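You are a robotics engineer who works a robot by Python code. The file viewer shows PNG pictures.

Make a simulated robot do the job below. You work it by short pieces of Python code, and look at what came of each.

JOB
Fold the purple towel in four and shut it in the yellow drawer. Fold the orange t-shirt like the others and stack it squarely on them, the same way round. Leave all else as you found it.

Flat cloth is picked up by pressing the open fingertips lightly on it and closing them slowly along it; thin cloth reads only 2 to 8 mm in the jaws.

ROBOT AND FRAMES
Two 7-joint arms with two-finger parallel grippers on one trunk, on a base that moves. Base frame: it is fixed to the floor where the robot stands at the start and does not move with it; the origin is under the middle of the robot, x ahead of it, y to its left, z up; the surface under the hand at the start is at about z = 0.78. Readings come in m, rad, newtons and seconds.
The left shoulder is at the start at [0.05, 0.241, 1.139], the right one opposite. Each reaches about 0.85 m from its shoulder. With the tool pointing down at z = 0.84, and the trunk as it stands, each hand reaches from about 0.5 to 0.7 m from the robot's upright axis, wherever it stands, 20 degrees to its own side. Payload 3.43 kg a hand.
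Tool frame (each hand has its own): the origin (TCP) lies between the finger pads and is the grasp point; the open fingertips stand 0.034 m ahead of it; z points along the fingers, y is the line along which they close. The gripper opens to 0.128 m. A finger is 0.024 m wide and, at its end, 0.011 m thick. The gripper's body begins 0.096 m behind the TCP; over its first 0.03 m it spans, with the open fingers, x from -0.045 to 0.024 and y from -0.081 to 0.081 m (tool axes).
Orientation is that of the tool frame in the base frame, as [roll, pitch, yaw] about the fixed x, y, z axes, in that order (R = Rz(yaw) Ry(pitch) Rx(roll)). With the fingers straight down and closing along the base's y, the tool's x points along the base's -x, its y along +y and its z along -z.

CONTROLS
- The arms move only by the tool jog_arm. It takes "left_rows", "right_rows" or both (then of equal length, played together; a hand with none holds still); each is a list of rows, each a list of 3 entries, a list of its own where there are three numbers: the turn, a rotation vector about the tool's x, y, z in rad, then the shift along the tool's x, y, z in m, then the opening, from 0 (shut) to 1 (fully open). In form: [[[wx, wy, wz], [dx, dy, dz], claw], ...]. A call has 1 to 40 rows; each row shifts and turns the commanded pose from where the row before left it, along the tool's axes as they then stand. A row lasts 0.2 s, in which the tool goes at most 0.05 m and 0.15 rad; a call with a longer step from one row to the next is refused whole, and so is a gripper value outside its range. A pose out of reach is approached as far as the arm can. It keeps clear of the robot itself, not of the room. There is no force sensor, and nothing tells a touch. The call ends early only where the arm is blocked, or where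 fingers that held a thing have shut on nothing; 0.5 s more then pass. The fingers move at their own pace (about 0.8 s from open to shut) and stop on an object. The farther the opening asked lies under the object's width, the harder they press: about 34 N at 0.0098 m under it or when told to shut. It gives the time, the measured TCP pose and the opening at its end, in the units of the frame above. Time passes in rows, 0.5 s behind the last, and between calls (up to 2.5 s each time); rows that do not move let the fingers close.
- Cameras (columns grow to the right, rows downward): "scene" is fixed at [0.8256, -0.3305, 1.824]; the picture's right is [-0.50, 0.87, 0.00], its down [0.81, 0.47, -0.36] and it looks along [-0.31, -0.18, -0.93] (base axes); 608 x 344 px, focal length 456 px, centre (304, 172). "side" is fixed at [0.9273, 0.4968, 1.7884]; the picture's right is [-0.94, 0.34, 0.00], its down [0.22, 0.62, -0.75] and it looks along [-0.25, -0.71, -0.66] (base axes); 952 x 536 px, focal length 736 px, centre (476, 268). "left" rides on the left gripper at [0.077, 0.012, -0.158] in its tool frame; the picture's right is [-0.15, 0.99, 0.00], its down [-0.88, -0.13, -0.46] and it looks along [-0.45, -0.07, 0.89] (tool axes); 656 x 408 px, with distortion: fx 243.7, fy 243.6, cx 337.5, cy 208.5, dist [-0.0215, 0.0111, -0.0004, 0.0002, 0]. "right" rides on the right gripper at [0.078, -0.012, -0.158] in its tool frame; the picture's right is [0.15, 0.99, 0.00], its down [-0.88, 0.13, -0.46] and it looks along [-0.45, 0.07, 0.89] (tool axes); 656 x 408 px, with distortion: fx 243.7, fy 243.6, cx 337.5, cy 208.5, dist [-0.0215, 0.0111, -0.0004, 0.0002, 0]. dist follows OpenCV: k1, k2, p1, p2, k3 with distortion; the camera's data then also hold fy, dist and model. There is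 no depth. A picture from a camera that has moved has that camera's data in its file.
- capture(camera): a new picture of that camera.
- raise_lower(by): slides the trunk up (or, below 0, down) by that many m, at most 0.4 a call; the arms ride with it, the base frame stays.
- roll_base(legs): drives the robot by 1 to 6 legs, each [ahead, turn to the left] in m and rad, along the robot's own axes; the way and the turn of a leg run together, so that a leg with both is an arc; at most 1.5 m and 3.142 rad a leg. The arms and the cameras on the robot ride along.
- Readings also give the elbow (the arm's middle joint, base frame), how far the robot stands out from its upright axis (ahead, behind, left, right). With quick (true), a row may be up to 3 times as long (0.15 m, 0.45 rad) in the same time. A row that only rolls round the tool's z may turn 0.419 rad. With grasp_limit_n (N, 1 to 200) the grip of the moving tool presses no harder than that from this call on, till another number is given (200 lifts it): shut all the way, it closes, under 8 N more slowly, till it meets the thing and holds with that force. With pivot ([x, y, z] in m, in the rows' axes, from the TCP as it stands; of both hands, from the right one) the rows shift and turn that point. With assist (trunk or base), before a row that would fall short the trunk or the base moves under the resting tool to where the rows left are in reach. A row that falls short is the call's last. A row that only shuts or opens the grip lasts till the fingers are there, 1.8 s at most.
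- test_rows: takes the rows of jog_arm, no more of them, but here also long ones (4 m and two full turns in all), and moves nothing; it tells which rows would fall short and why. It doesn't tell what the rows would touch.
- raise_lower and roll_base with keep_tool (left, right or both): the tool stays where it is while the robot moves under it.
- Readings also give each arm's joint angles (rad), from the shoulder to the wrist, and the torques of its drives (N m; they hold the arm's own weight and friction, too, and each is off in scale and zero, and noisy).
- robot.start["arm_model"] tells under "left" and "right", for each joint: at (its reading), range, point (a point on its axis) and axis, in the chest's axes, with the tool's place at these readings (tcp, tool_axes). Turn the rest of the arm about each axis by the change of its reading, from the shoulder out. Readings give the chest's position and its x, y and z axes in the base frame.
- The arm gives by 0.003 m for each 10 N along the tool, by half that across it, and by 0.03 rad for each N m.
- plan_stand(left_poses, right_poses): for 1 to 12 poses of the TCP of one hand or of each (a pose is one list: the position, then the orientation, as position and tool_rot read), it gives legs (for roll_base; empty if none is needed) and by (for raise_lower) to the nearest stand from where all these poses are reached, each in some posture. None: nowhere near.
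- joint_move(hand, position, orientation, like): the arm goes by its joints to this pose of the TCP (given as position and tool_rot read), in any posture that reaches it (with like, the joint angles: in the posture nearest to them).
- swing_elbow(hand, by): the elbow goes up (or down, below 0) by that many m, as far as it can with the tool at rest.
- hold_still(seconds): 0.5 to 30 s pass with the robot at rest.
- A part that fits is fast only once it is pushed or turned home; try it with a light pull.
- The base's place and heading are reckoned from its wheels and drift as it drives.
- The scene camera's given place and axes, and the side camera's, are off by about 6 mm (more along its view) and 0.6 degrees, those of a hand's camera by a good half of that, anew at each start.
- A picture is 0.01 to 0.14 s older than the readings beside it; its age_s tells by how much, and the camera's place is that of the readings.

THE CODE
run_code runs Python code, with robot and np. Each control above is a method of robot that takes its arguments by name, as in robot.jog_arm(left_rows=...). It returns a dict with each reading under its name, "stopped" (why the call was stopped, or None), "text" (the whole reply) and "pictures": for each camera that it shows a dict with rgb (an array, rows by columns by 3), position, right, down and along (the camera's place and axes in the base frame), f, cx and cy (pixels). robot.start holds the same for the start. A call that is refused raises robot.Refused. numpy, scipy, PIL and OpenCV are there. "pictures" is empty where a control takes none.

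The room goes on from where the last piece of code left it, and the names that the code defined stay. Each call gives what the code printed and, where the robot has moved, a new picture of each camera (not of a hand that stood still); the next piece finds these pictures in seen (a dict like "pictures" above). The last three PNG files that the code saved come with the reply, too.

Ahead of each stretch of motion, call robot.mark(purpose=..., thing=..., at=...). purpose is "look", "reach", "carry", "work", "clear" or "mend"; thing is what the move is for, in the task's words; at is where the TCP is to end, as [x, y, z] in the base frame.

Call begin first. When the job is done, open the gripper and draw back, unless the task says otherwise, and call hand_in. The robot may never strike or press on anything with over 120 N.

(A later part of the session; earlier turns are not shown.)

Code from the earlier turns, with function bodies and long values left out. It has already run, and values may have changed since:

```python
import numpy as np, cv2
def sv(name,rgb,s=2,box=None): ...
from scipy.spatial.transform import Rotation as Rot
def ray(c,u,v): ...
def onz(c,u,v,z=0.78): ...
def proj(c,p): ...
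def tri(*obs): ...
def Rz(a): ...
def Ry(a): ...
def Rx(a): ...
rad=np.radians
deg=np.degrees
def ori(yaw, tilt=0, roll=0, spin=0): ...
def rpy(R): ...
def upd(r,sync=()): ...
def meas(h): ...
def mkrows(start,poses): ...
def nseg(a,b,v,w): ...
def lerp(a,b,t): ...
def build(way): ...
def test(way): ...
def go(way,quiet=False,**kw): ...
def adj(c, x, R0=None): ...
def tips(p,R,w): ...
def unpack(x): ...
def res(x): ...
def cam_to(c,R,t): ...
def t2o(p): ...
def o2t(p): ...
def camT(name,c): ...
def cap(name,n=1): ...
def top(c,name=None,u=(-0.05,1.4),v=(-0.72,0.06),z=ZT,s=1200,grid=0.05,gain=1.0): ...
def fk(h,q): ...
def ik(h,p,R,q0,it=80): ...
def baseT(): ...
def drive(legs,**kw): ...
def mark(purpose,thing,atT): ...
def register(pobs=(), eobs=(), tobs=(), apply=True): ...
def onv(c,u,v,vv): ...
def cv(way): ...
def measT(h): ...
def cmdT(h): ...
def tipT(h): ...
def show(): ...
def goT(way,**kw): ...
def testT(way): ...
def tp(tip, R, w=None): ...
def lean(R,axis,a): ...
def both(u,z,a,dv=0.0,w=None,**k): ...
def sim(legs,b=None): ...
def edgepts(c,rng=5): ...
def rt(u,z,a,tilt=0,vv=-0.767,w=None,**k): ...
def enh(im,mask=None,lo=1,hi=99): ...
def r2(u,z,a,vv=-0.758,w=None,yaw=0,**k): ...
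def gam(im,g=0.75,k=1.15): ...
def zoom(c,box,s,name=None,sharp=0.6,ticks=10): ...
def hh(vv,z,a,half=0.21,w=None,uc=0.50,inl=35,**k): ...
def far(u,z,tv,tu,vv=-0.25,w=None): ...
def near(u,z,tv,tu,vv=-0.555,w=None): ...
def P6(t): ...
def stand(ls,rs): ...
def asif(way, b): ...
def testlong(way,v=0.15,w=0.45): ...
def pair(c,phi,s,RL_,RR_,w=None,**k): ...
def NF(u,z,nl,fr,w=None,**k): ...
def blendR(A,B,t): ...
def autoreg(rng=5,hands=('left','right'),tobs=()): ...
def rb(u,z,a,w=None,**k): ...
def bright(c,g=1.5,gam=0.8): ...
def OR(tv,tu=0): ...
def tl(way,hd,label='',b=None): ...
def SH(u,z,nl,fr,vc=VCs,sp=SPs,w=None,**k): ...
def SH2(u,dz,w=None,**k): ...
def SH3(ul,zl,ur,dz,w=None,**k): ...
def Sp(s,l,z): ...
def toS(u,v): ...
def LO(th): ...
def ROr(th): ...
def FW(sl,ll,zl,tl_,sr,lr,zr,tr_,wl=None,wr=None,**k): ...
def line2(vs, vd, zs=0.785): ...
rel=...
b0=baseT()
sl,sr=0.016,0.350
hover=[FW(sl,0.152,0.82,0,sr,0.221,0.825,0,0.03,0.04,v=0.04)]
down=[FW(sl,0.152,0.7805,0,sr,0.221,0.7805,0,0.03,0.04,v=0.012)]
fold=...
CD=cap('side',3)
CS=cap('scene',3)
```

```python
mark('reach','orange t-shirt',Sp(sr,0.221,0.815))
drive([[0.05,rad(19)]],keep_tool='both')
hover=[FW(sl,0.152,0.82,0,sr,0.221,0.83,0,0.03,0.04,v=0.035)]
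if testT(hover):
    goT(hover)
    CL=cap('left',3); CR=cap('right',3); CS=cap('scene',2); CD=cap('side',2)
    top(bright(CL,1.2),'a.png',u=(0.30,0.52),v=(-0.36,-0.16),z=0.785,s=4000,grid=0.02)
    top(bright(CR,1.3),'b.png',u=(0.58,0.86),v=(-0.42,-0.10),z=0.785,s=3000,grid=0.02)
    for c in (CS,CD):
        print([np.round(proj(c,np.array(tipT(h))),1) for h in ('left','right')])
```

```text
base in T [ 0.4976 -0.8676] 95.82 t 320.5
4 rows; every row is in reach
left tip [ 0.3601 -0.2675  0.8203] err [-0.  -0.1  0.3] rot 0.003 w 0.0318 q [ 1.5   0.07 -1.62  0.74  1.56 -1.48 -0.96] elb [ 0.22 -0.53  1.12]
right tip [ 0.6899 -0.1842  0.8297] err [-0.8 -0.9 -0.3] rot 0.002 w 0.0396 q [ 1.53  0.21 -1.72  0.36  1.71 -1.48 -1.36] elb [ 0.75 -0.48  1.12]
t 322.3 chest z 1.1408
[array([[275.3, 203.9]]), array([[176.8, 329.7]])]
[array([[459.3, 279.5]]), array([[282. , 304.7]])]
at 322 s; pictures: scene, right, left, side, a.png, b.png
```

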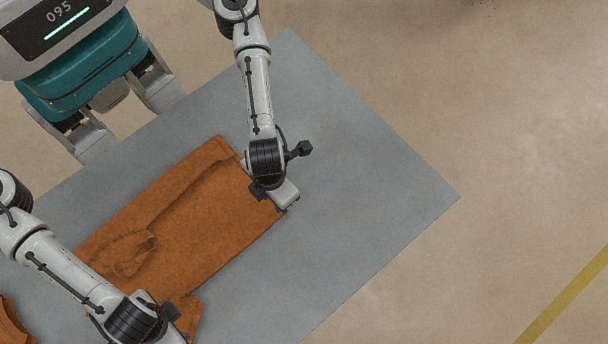

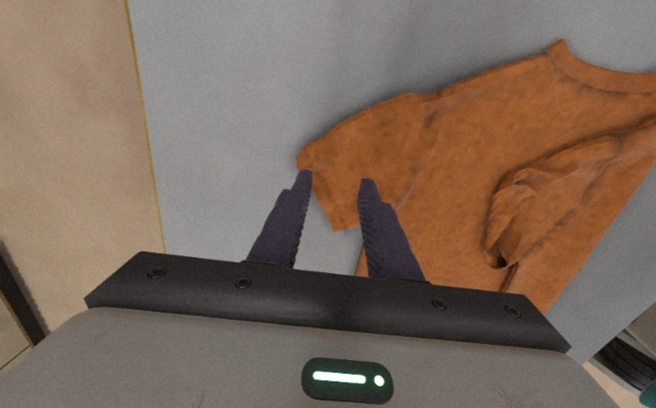

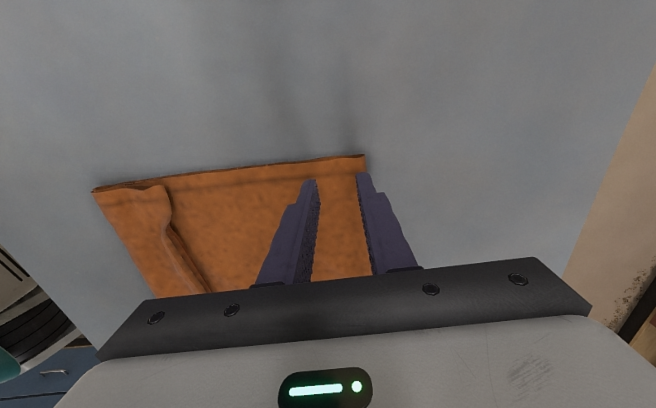

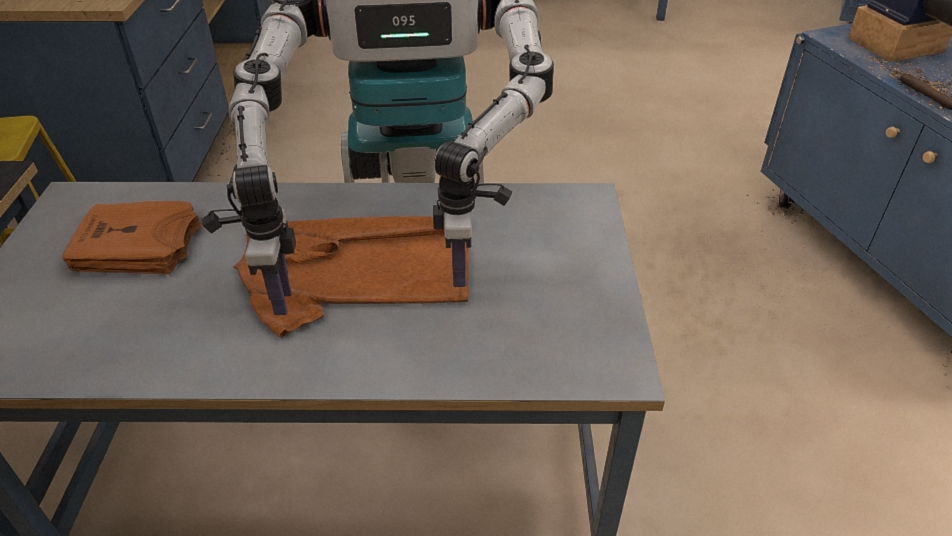

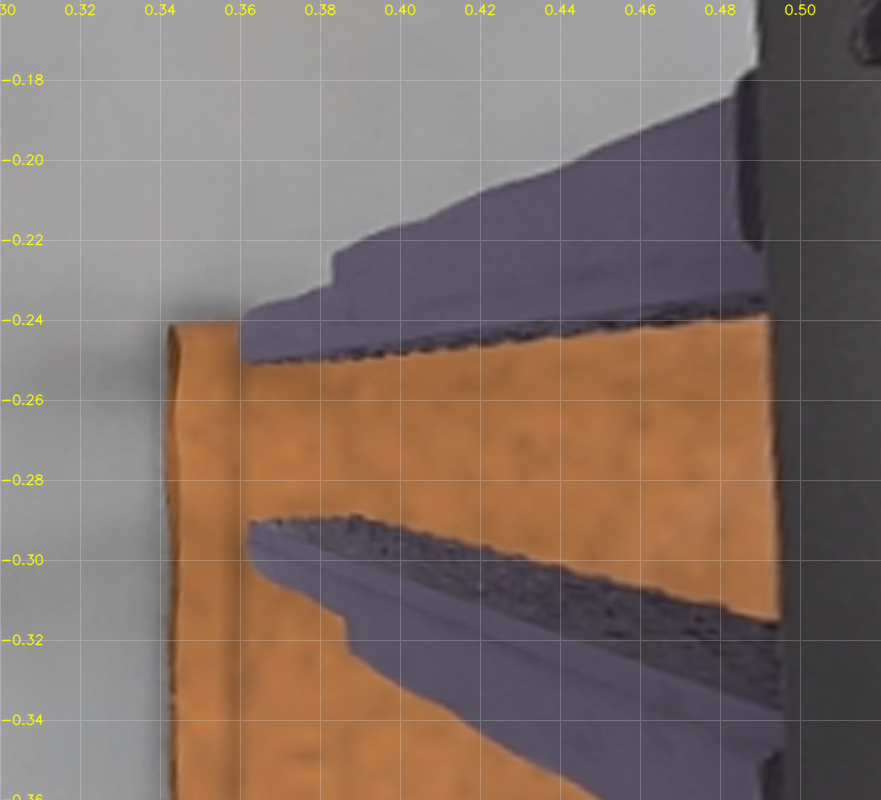

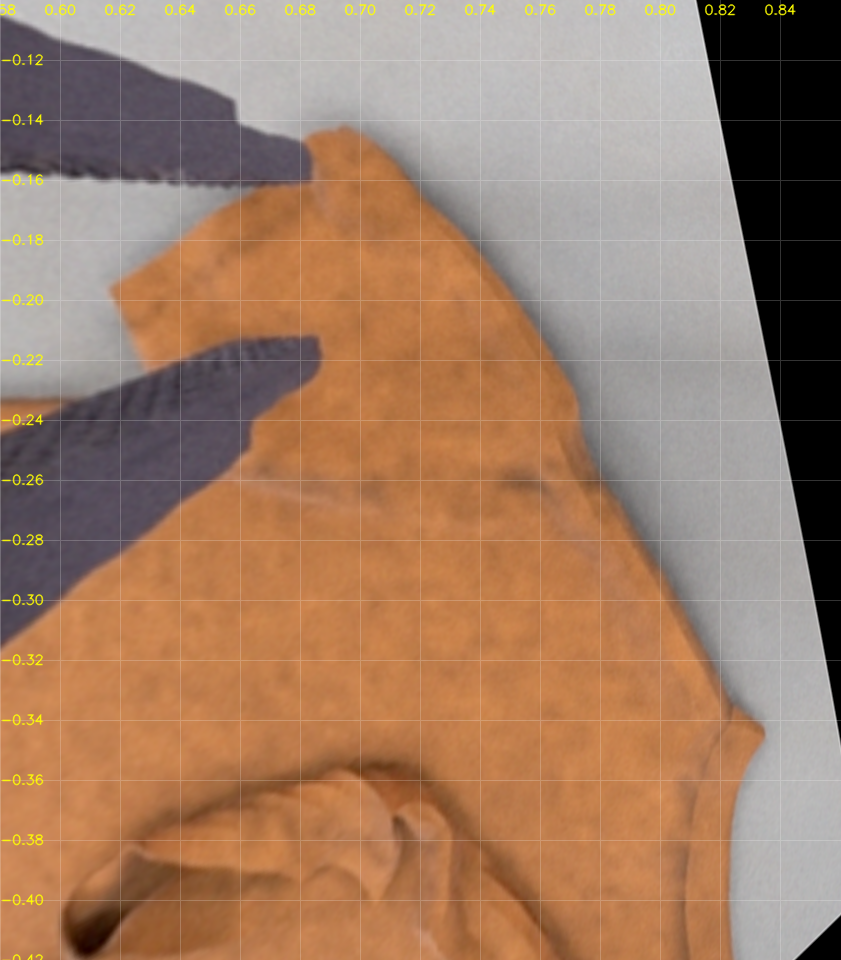

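```python
lh,ls=0.155,0.224
down=[FW(sl,lh,0.792,0,sr,ls,0.795,0,0.031,0.04,v=0.02),FW(sl,lh,0.7805,0,sr,ls,0.7805,0,0.031,0.04,v=0.008),FW(sl,lh,0.7805,0,sr,ls,0.7805,0,0.031,0.04,n=1)]
close=[FW(sl,lh,0.7805,0,sr,ls,0.7805,0,0.025,0.032,n=1),FW(sl,lh-0.0105,0.7805,0,sr,ls-0.0145,0.7805,0,0.0,0.0,n=4),FW(sl,lh-0.013,0.7805,0,sr,ls-0.018,0.7805,0,0.0,0.0,n=1)]
if testT(down+close):
    goT(down+close)
    CD=cap('side',2)
    top(CD,'a.png',u=(0.25,0.95),v=(-0.60,-0.10),z=0.785,s=1400,grid=0.05)
```

```text
11 rows; right hand would fall short: row 3 (row 3: the arm is stretched; short by 0.008 m and 0.0 rad; another posture of the arm reaches the last pose; with assist the robot looks for a place from which the rows are in reach)
at 322 s; pictures: scene, side
```

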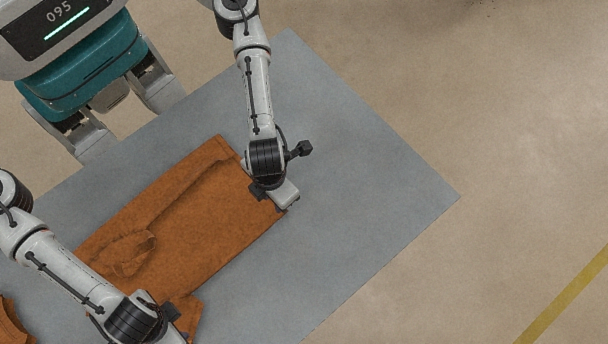

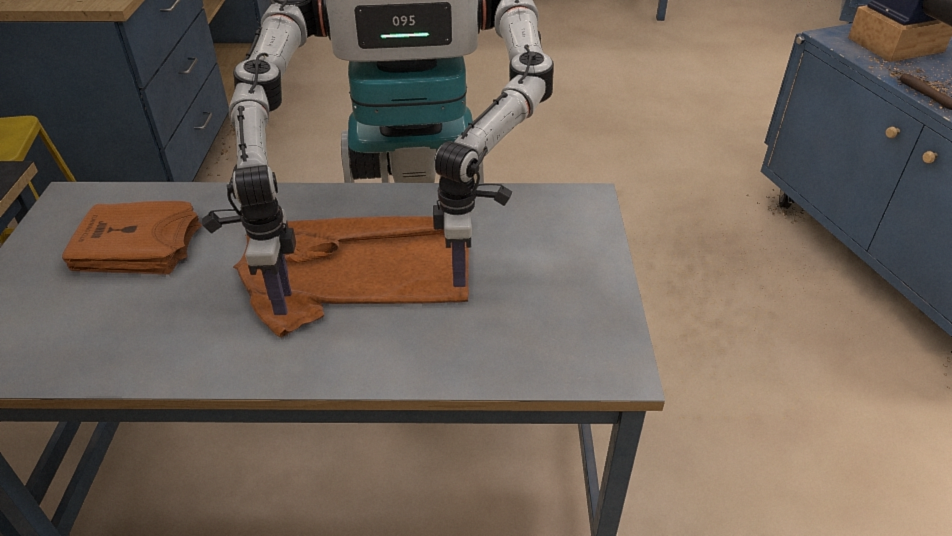

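```python
for ls in (0.217,0.213,0.209):
    down=[FW(sl,lh,0.792,0,sr,ls,0.795,0,0.031,0.04,v=0.02),FW(sl,lh,0.7805,0,sr,ls,0.7805,0,0.031,0.04,v=0.008),FW(sl,lh,0.7805,0,sr,ls,0.7805,0,0.031,0.04,n=1)]
    close=[FW(sl,lh,0.7805,0,sr,ls,0.7805,0,0.025,0.032,n=1),FW(sl,lh-0.0105,0.7805,0,sr,ls-0.0145,0.7805,0,0.0,0.0,n=4),FW(sl,lh-0.013,0.7805,0,sr,ls-0.018,0.7805,0,0.0,0.0,n=1)]
    ok=testT(down+close)
    if ok: break
if ok:
    print(ls)
    goT(down+close)
    CD=cap('side',2)
    top(CD,'a.png',u=(0.25,0.95),v=(-0.60,-0.10),z=0.785,s=1400,grid=0.05)
```

```text
11 rows; every row is in reach
0.217
left tip [ 0.3609 -0.2768  0.7822] err [0.4 0.5 1.7] rot 0.004 w 0.0026 q [ 1.44  0.09 -1.66  0.78  1.55 -1.4  -0.93] elb [ 0.21 -0.53  1.1 ]
right tip [ 0.6909 -0.2041  0.7828] err [-0.7  1.1  2.3] rot 0.004 w 0.003 q [ 1.48  0.34 -1.77  0.63  1.7  -1.36 -1.22] elb [ 0.78 -0.48  1.11]
t 325.6 chest z 1.1425
at 326 s; pictures: scene, right, left, side, a.png
```

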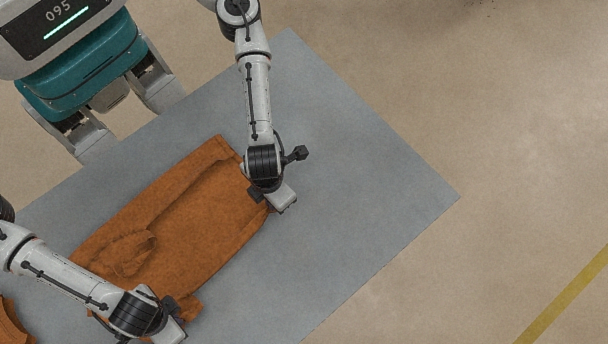

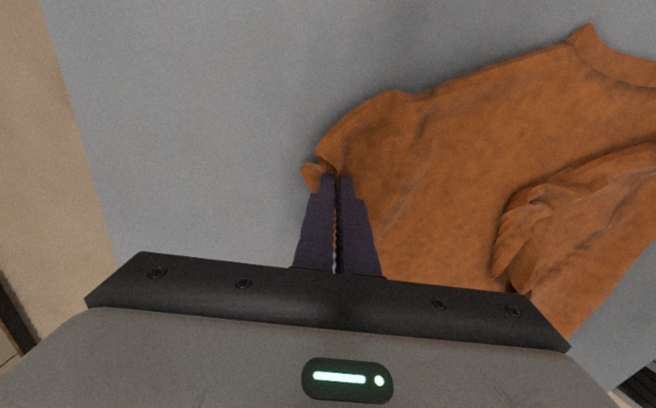

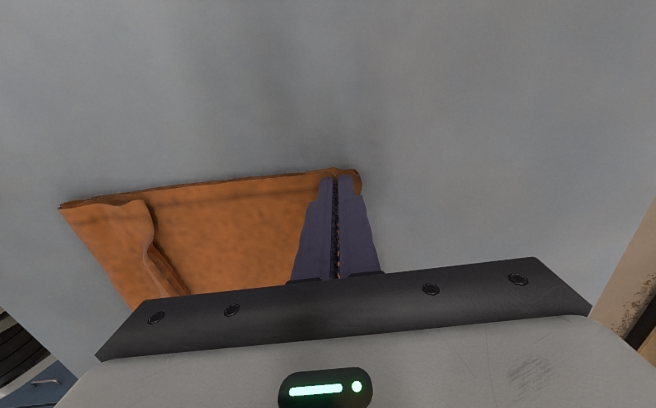

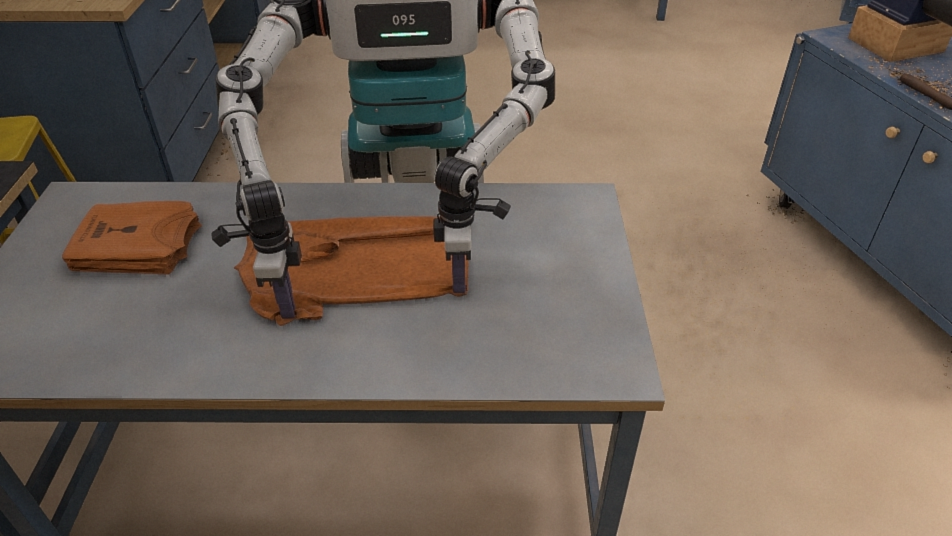

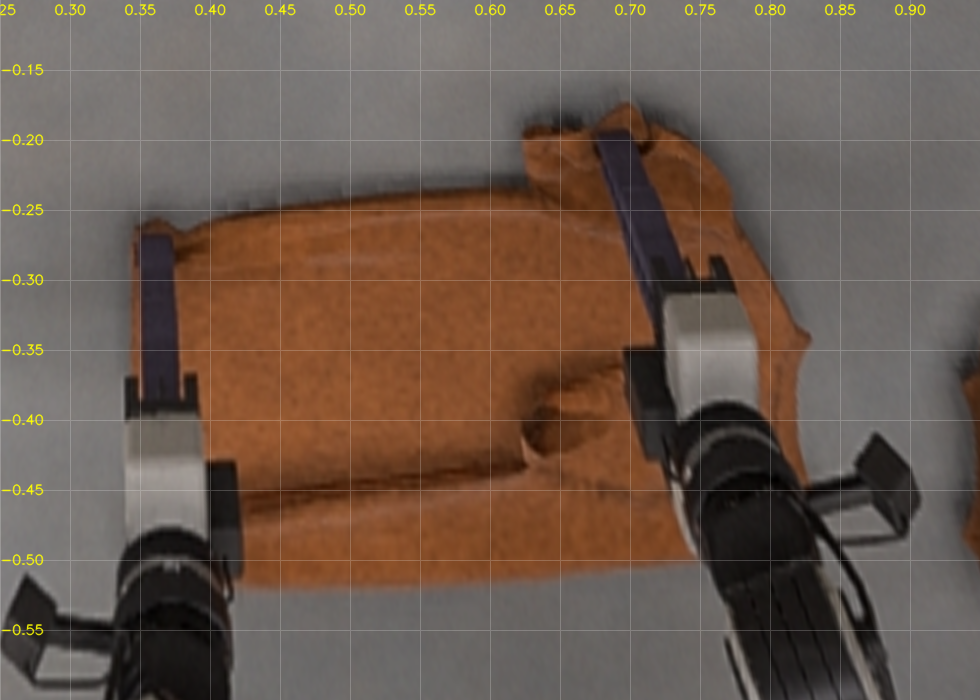

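```python
fold=[FW(sl-0.001,0.128,0.812,3,sr,0.170,0.838,3,v=0.025),FW(sl-0.002,0.085,0.840,10,sr,0.092,0.887,10,v=0.03),
      FW(sl-0.002,0.045,0.825,16,sr+0.003,0.038,0.855,16,v=0.025),FW(sl-0.002,0.030,0.802,16,sr+0.005,0.018,0.818,16,v=0.02)]
if testT(fold):
    mark('work','orange t-shirt',Sp(sr,0.01,0.85))
    goT(fold)
    CD=cap('side',3); CS=cap('scene',3); CL=cap('left',3)
    top(CS,'a.png',u=(0.33,0.85),v=(-0.58,-0.22),z=0.787,s=2300,grid=0.02,gain=1.3)
    top(CD,'b.png',u=(0.33,0.85),v=(-0.58,-0.22),z=0.787,s=2300,grid=0.02,gain=1.2)
    zoom(bright(CL,1.6),(220,130,440,230),5,'c.png')
```

```text
13 rows; every row is in reach
left tip [ 0.3641 -0.3893  0.8021] err [0.5 0.1 0.1] rot 0.002 w 0.0026 q [ 1.52  0.49 -1.77  1.84  1.19 -1.31 -0.2 ] elb [ 0.09 -0.57  1.12]
right tip [ 0.7046 -0.3858  0.8183] err [-0.2  0.2  0.3] rot 0.004 w 0.003 q [ 1.68  1.03 -1.92  2.11  1.22 -1.22 -0.35] elb [ 0.97 -0.59  1.15]
t 328.7 chest z 1.1409
at 329 s; pictures: scene, right, left, side, a.png, b.png, c.png
```

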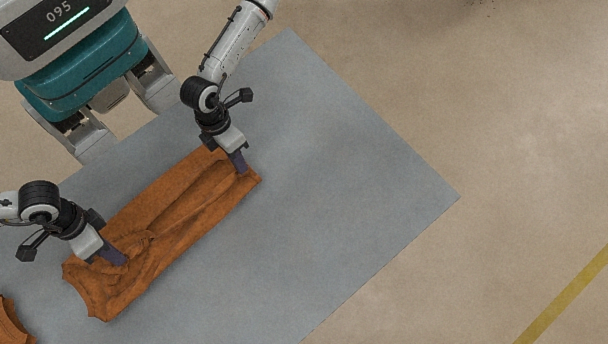

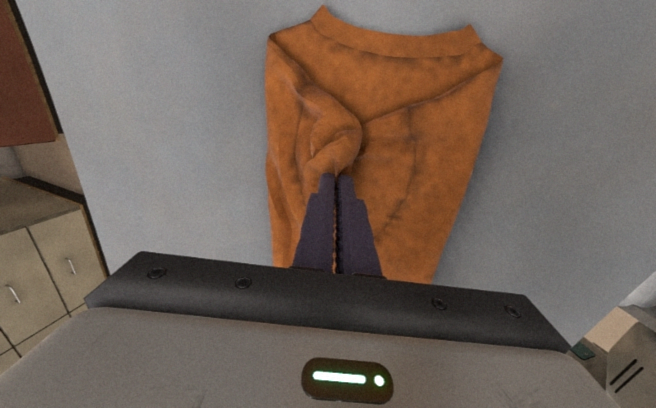

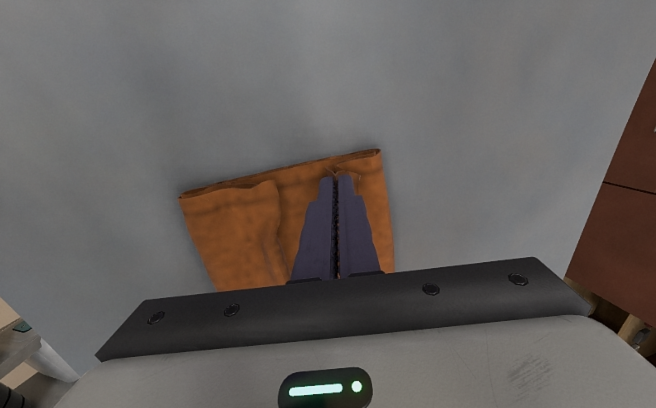

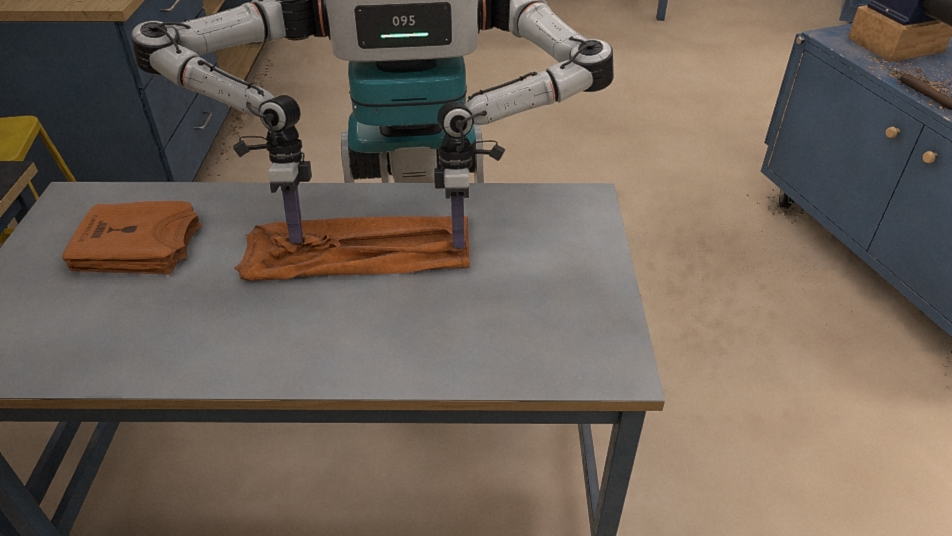

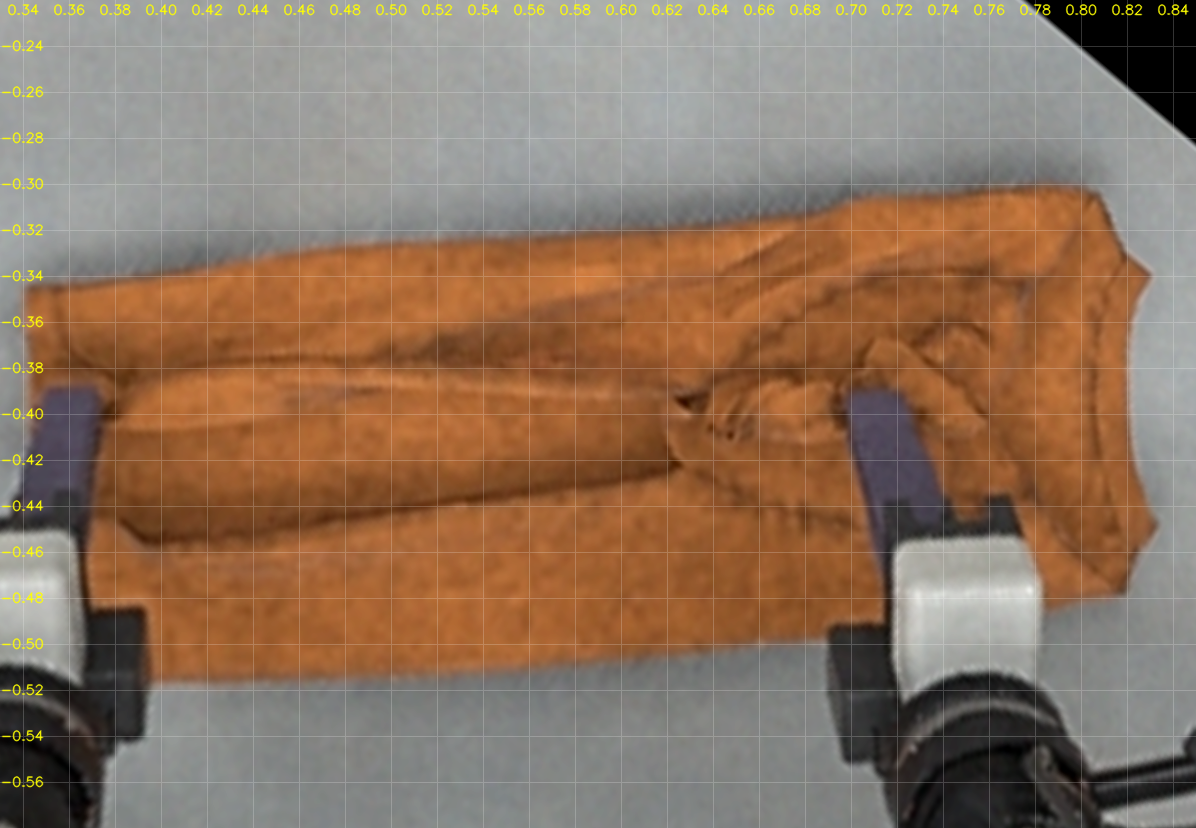

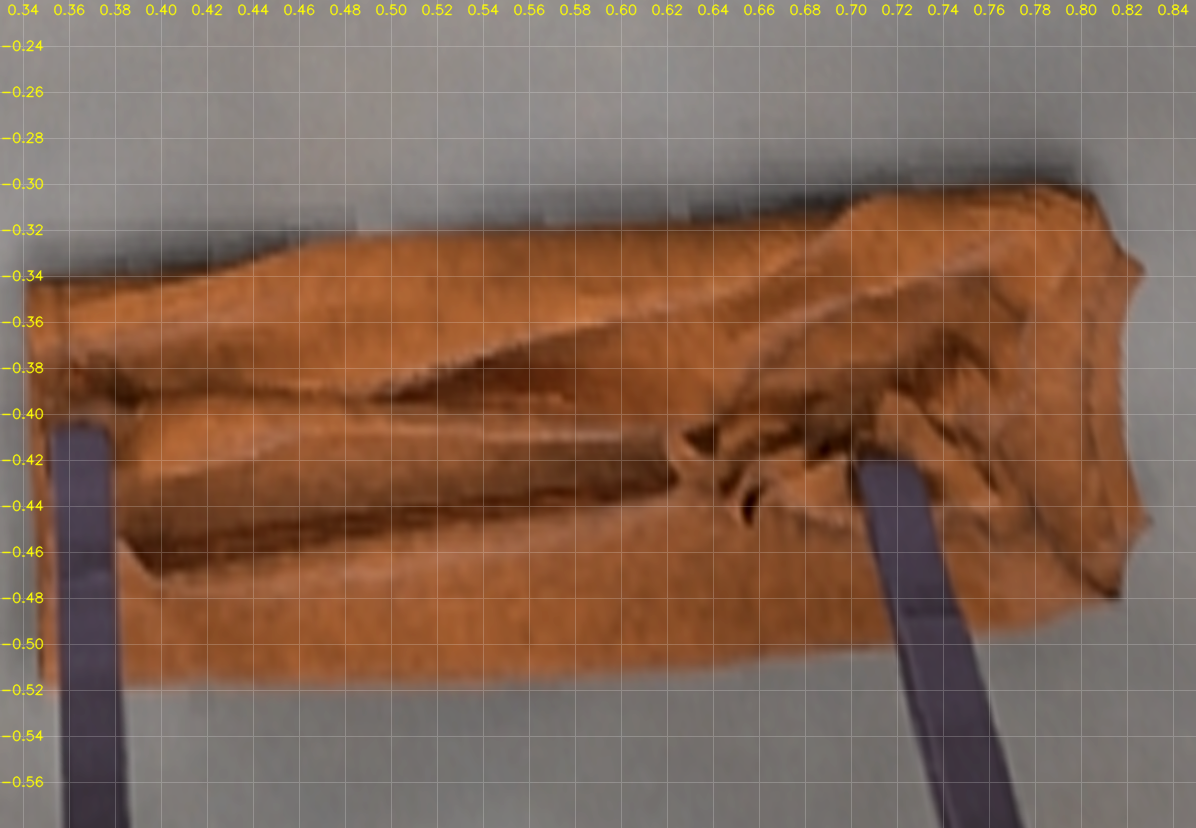

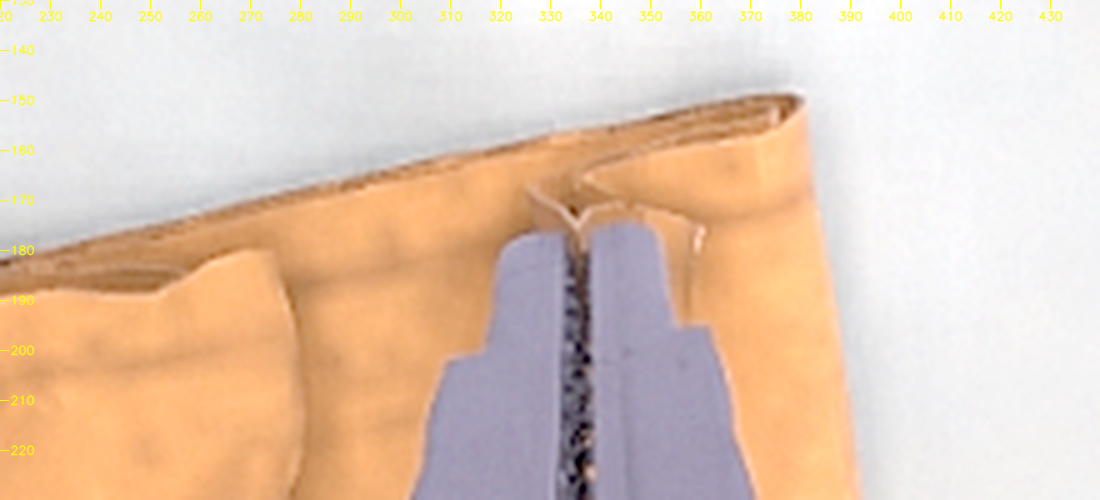

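```python
def LW(l,z,th,w=None,s=None,**k):
    d=dict(left=tp(Sp(sl-0.002 if s is None else s,l,z),LO(th),w)); d.update(k); return d
adj=[LW(0.058,0.824,12,v=0.02),LW(0.086,0.826,6,v=0.02),LW(0.072,0.801,2,v=0.015)]
if testT(adj):
    goT(adj)
    CD=cap('side',3); CS=cap('scene',3); CL=cap('left',3)
    top(CS,'a.png',u=(0.33,0.85),v=(-0.58,-0.22),z=0.787,s=2300,grid=0.02,gain=1.3)
    zoom(bright(CL,1.6),(220,130,440,230),5,'c.png')
```

```text
6 rows; every row is in reach
left tip [ 0.3617 -0.3468  0.8014] err [-0.   0.5  0.4] rot 0.004 w 0.0026 q [ 1.51  0.34 -1.71  1.36  1.52 -1.39 -0.6 ] elb [ 0.14 -0.55  1.12]
right tip [ 0.7046 -0.3856  0.8183] err [-0.2  0.5  0.3] rot 0.004 w 0.003 q [ 1.68  1.03 -1.92  2.11  1.22 -1.22 -0.35] elb [ 0.97 -0.59  1.15]
t 330.4 chest z 1.1403
Traceback (most recent call last):
  File "code114", line 6, in <module>
    CD=cap('side',3); CS=cap('scene',3); CL=cap('left',3)
                                            ~~~^^^^^^^^^^
  File "code9", line 19, in cap
    c=dict(cs[0]); c['rgb']=np.mean([k['rgb'] for k in cs],0).round().astype(np.uint8); return camT(name,c)
                                                                                               ~~~~^^^^^^^^
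  File "code9", line 16, in camT
    return cam_to(adj(c,MNT[name]),REG[0].T,-REG[0].T@REG[1])
                  ~~~^^^^^^^^^^^^^
TypeError: 'list' object is not callable
at 330 s; pictures: scene, left, side
```

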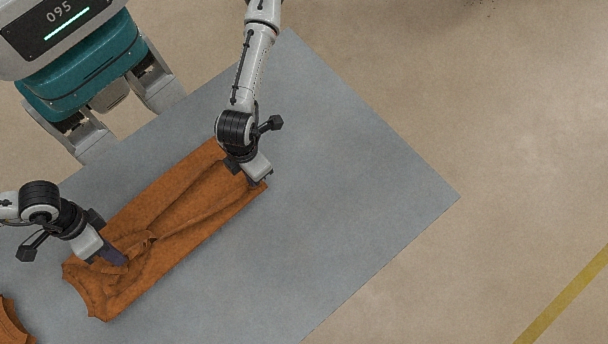

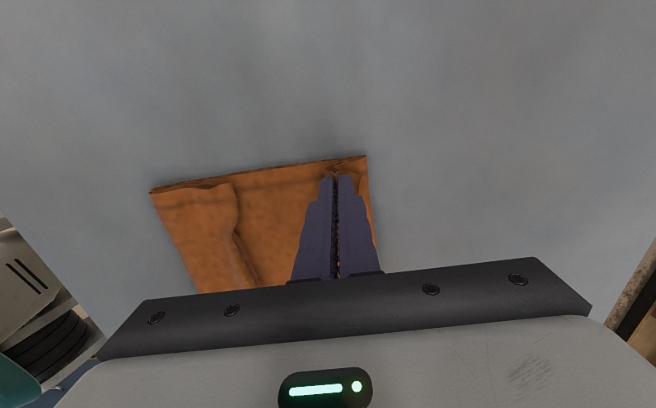

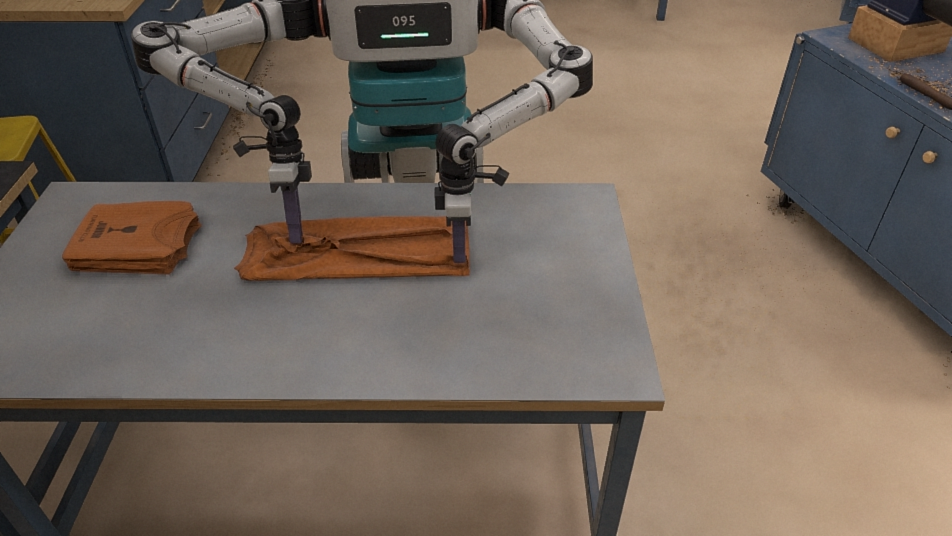

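```python
def adj(c,x,R0=None):
    M=np.stack([c['right'],c['down'],c['along']],1); U,_,Vt=np.linalg.svd(M); M=U@Vt
    M2=M@Rot.from_rotvec(x[:3]).as_matrix(); d=dict(c)
    d['right'],d['down'],d['along']=M2.T; d['position']=np.array(c['position'])+M@x[3:6]; return d
import dis
def gl(code):
    s=set(i.argval for i in dis.get_instructions(code) if i.opname=='LOAD_GLOBAL')
    for c_ in code.co_consts:
        if hasattr(c_,'co_code'): s|=gl(c_)
    return s
used=set()
for n_ in ['asif','autoreg','baseT','build','camT','cam_to','cap','cmdT','drive','edgepts','goT','go','mark','measT','mkrows','register','show','sim','stand','testT','testlong','tipT','top','tp','tri','upd','zoom','pair','proj','onz']:
    used|=gl(globals()[n_].__code__)
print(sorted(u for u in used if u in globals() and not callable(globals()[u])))
CD=cap('side',3); CS=cap('scene',3); CL=cap('left',3)
top(CS,'a.png',u=(0.33,0.85),v=(-0.58,-0.22),z=0.787,s=2300,grid=0.02,gain=1.3)
top(CD,'b.png',u=(0.33,0.85),v=(-0.58,-0.22),z=0.787,s=2300,grid=0.02,gain=1.2)
zoom(bright(CL,1.6),(220,130,440,230),5,'c.png')
```

```text
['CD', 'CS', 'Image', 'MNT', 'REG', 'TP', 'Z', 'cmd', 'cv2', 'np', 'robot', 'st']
at 330 s; pictures: a.png, b.png, c.png
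```

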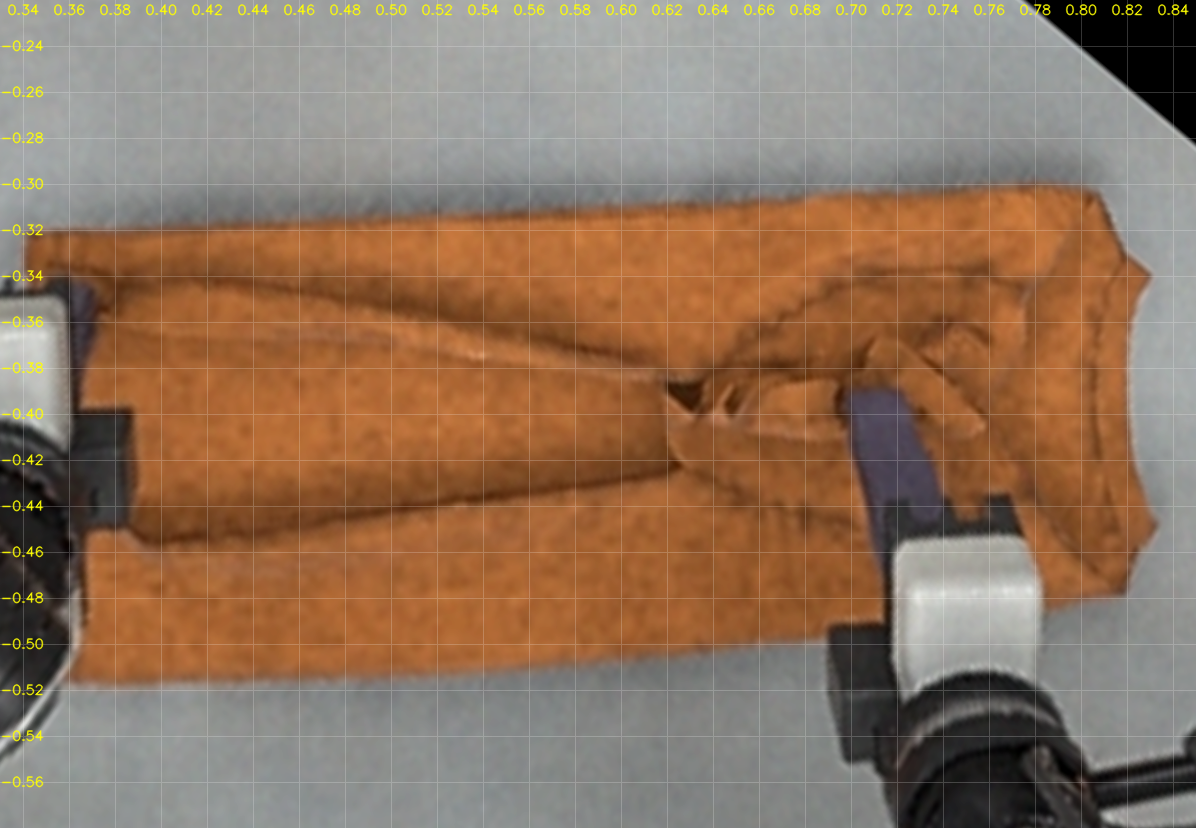

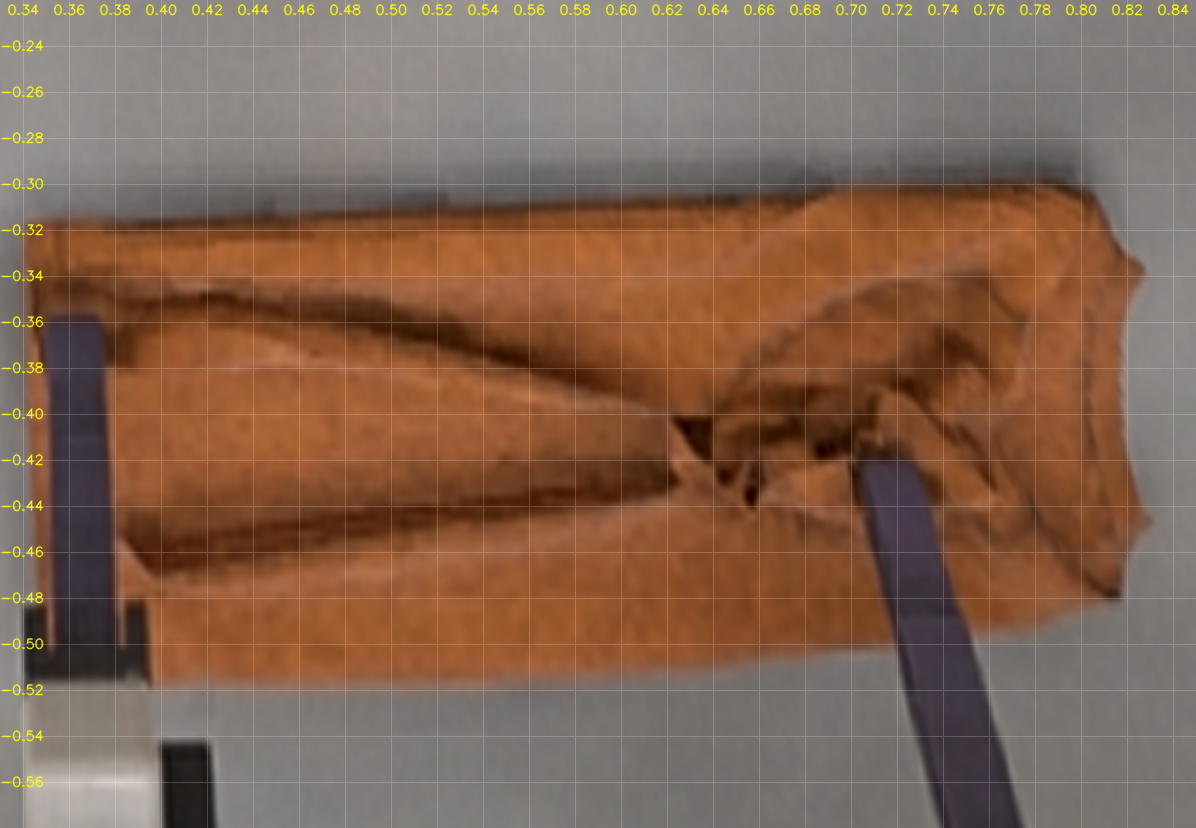

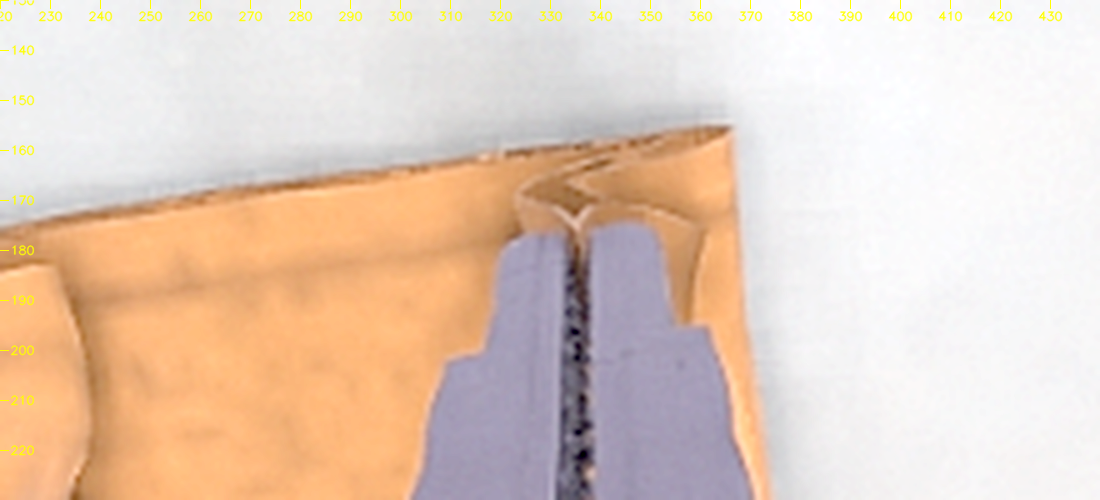

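```python
s2=sr+0.005
rel=[FW(sl-0.002,0.074,0.801,-4,s2,0.020,0.817,8,0.045,0.042,n=4),FW(sl-0.002,0.075,0.7975,-10,s2,0.020,0.813,0,0.045,0.042,n=2),
     FW(sl,0.035,0.7965,-10,s2,-0.015,0.812,-4,0.045,0.042,v=0.015),FW(sl,-0.012,0.7965,-10,s2,-0.050,0.812,-6,0.04,0.042,v=0.015),
     FW(sl,-0.015,0.845,-5,s2-0.01,-0.065,0.865,-4,0.036,0.036,v=0.03)]
if testT(rel):
    mark('clear','orange t-shirt',Sp(s2-0.01,-0.065,0.9))
    goT(rel)
    CD=cap('side',3); CS=cap('scene',3); CL=cap('left',3)
    top(CS,'a.png',u=(0.33,0.85),v=(-0.58,-0.22),z=0.787,s=2300,grid=0.02,gain=1.3)
    top(CD,'b.png',u=(0.33,0.85),v=(-0.58,-0.22),z=0.787,s=2300,grid=0.02,gain=1.2)
    zoom(bright(CL,1.6),(220,110,470,230),5,'c.png')
```

```text
15 rows; every row is in reach
left tip [ 0.3677 -0.4345  0.8455] err [-0.1 -0.2  0.5] rot 0.004 w 0.0374 q [ 1.56  0.44 -1.64  1.65  1.64 -1.53 -0.43] elb [ 0.11 -0.57  1.14]
right tip [ 0.6989 -0.469   0.8652] err [0.4 0.2 0.2] rot 0.003 w 0.0363 q [ 1.8   1.01 -1.86  2.1   1.69 -1.46 -0.45] elb [ 0.96 -0.58  1.18]
t 333.9 chest z 1.1406
at 334 s; pictures: scene, right, left, side, a.png, b.png, c.png
```

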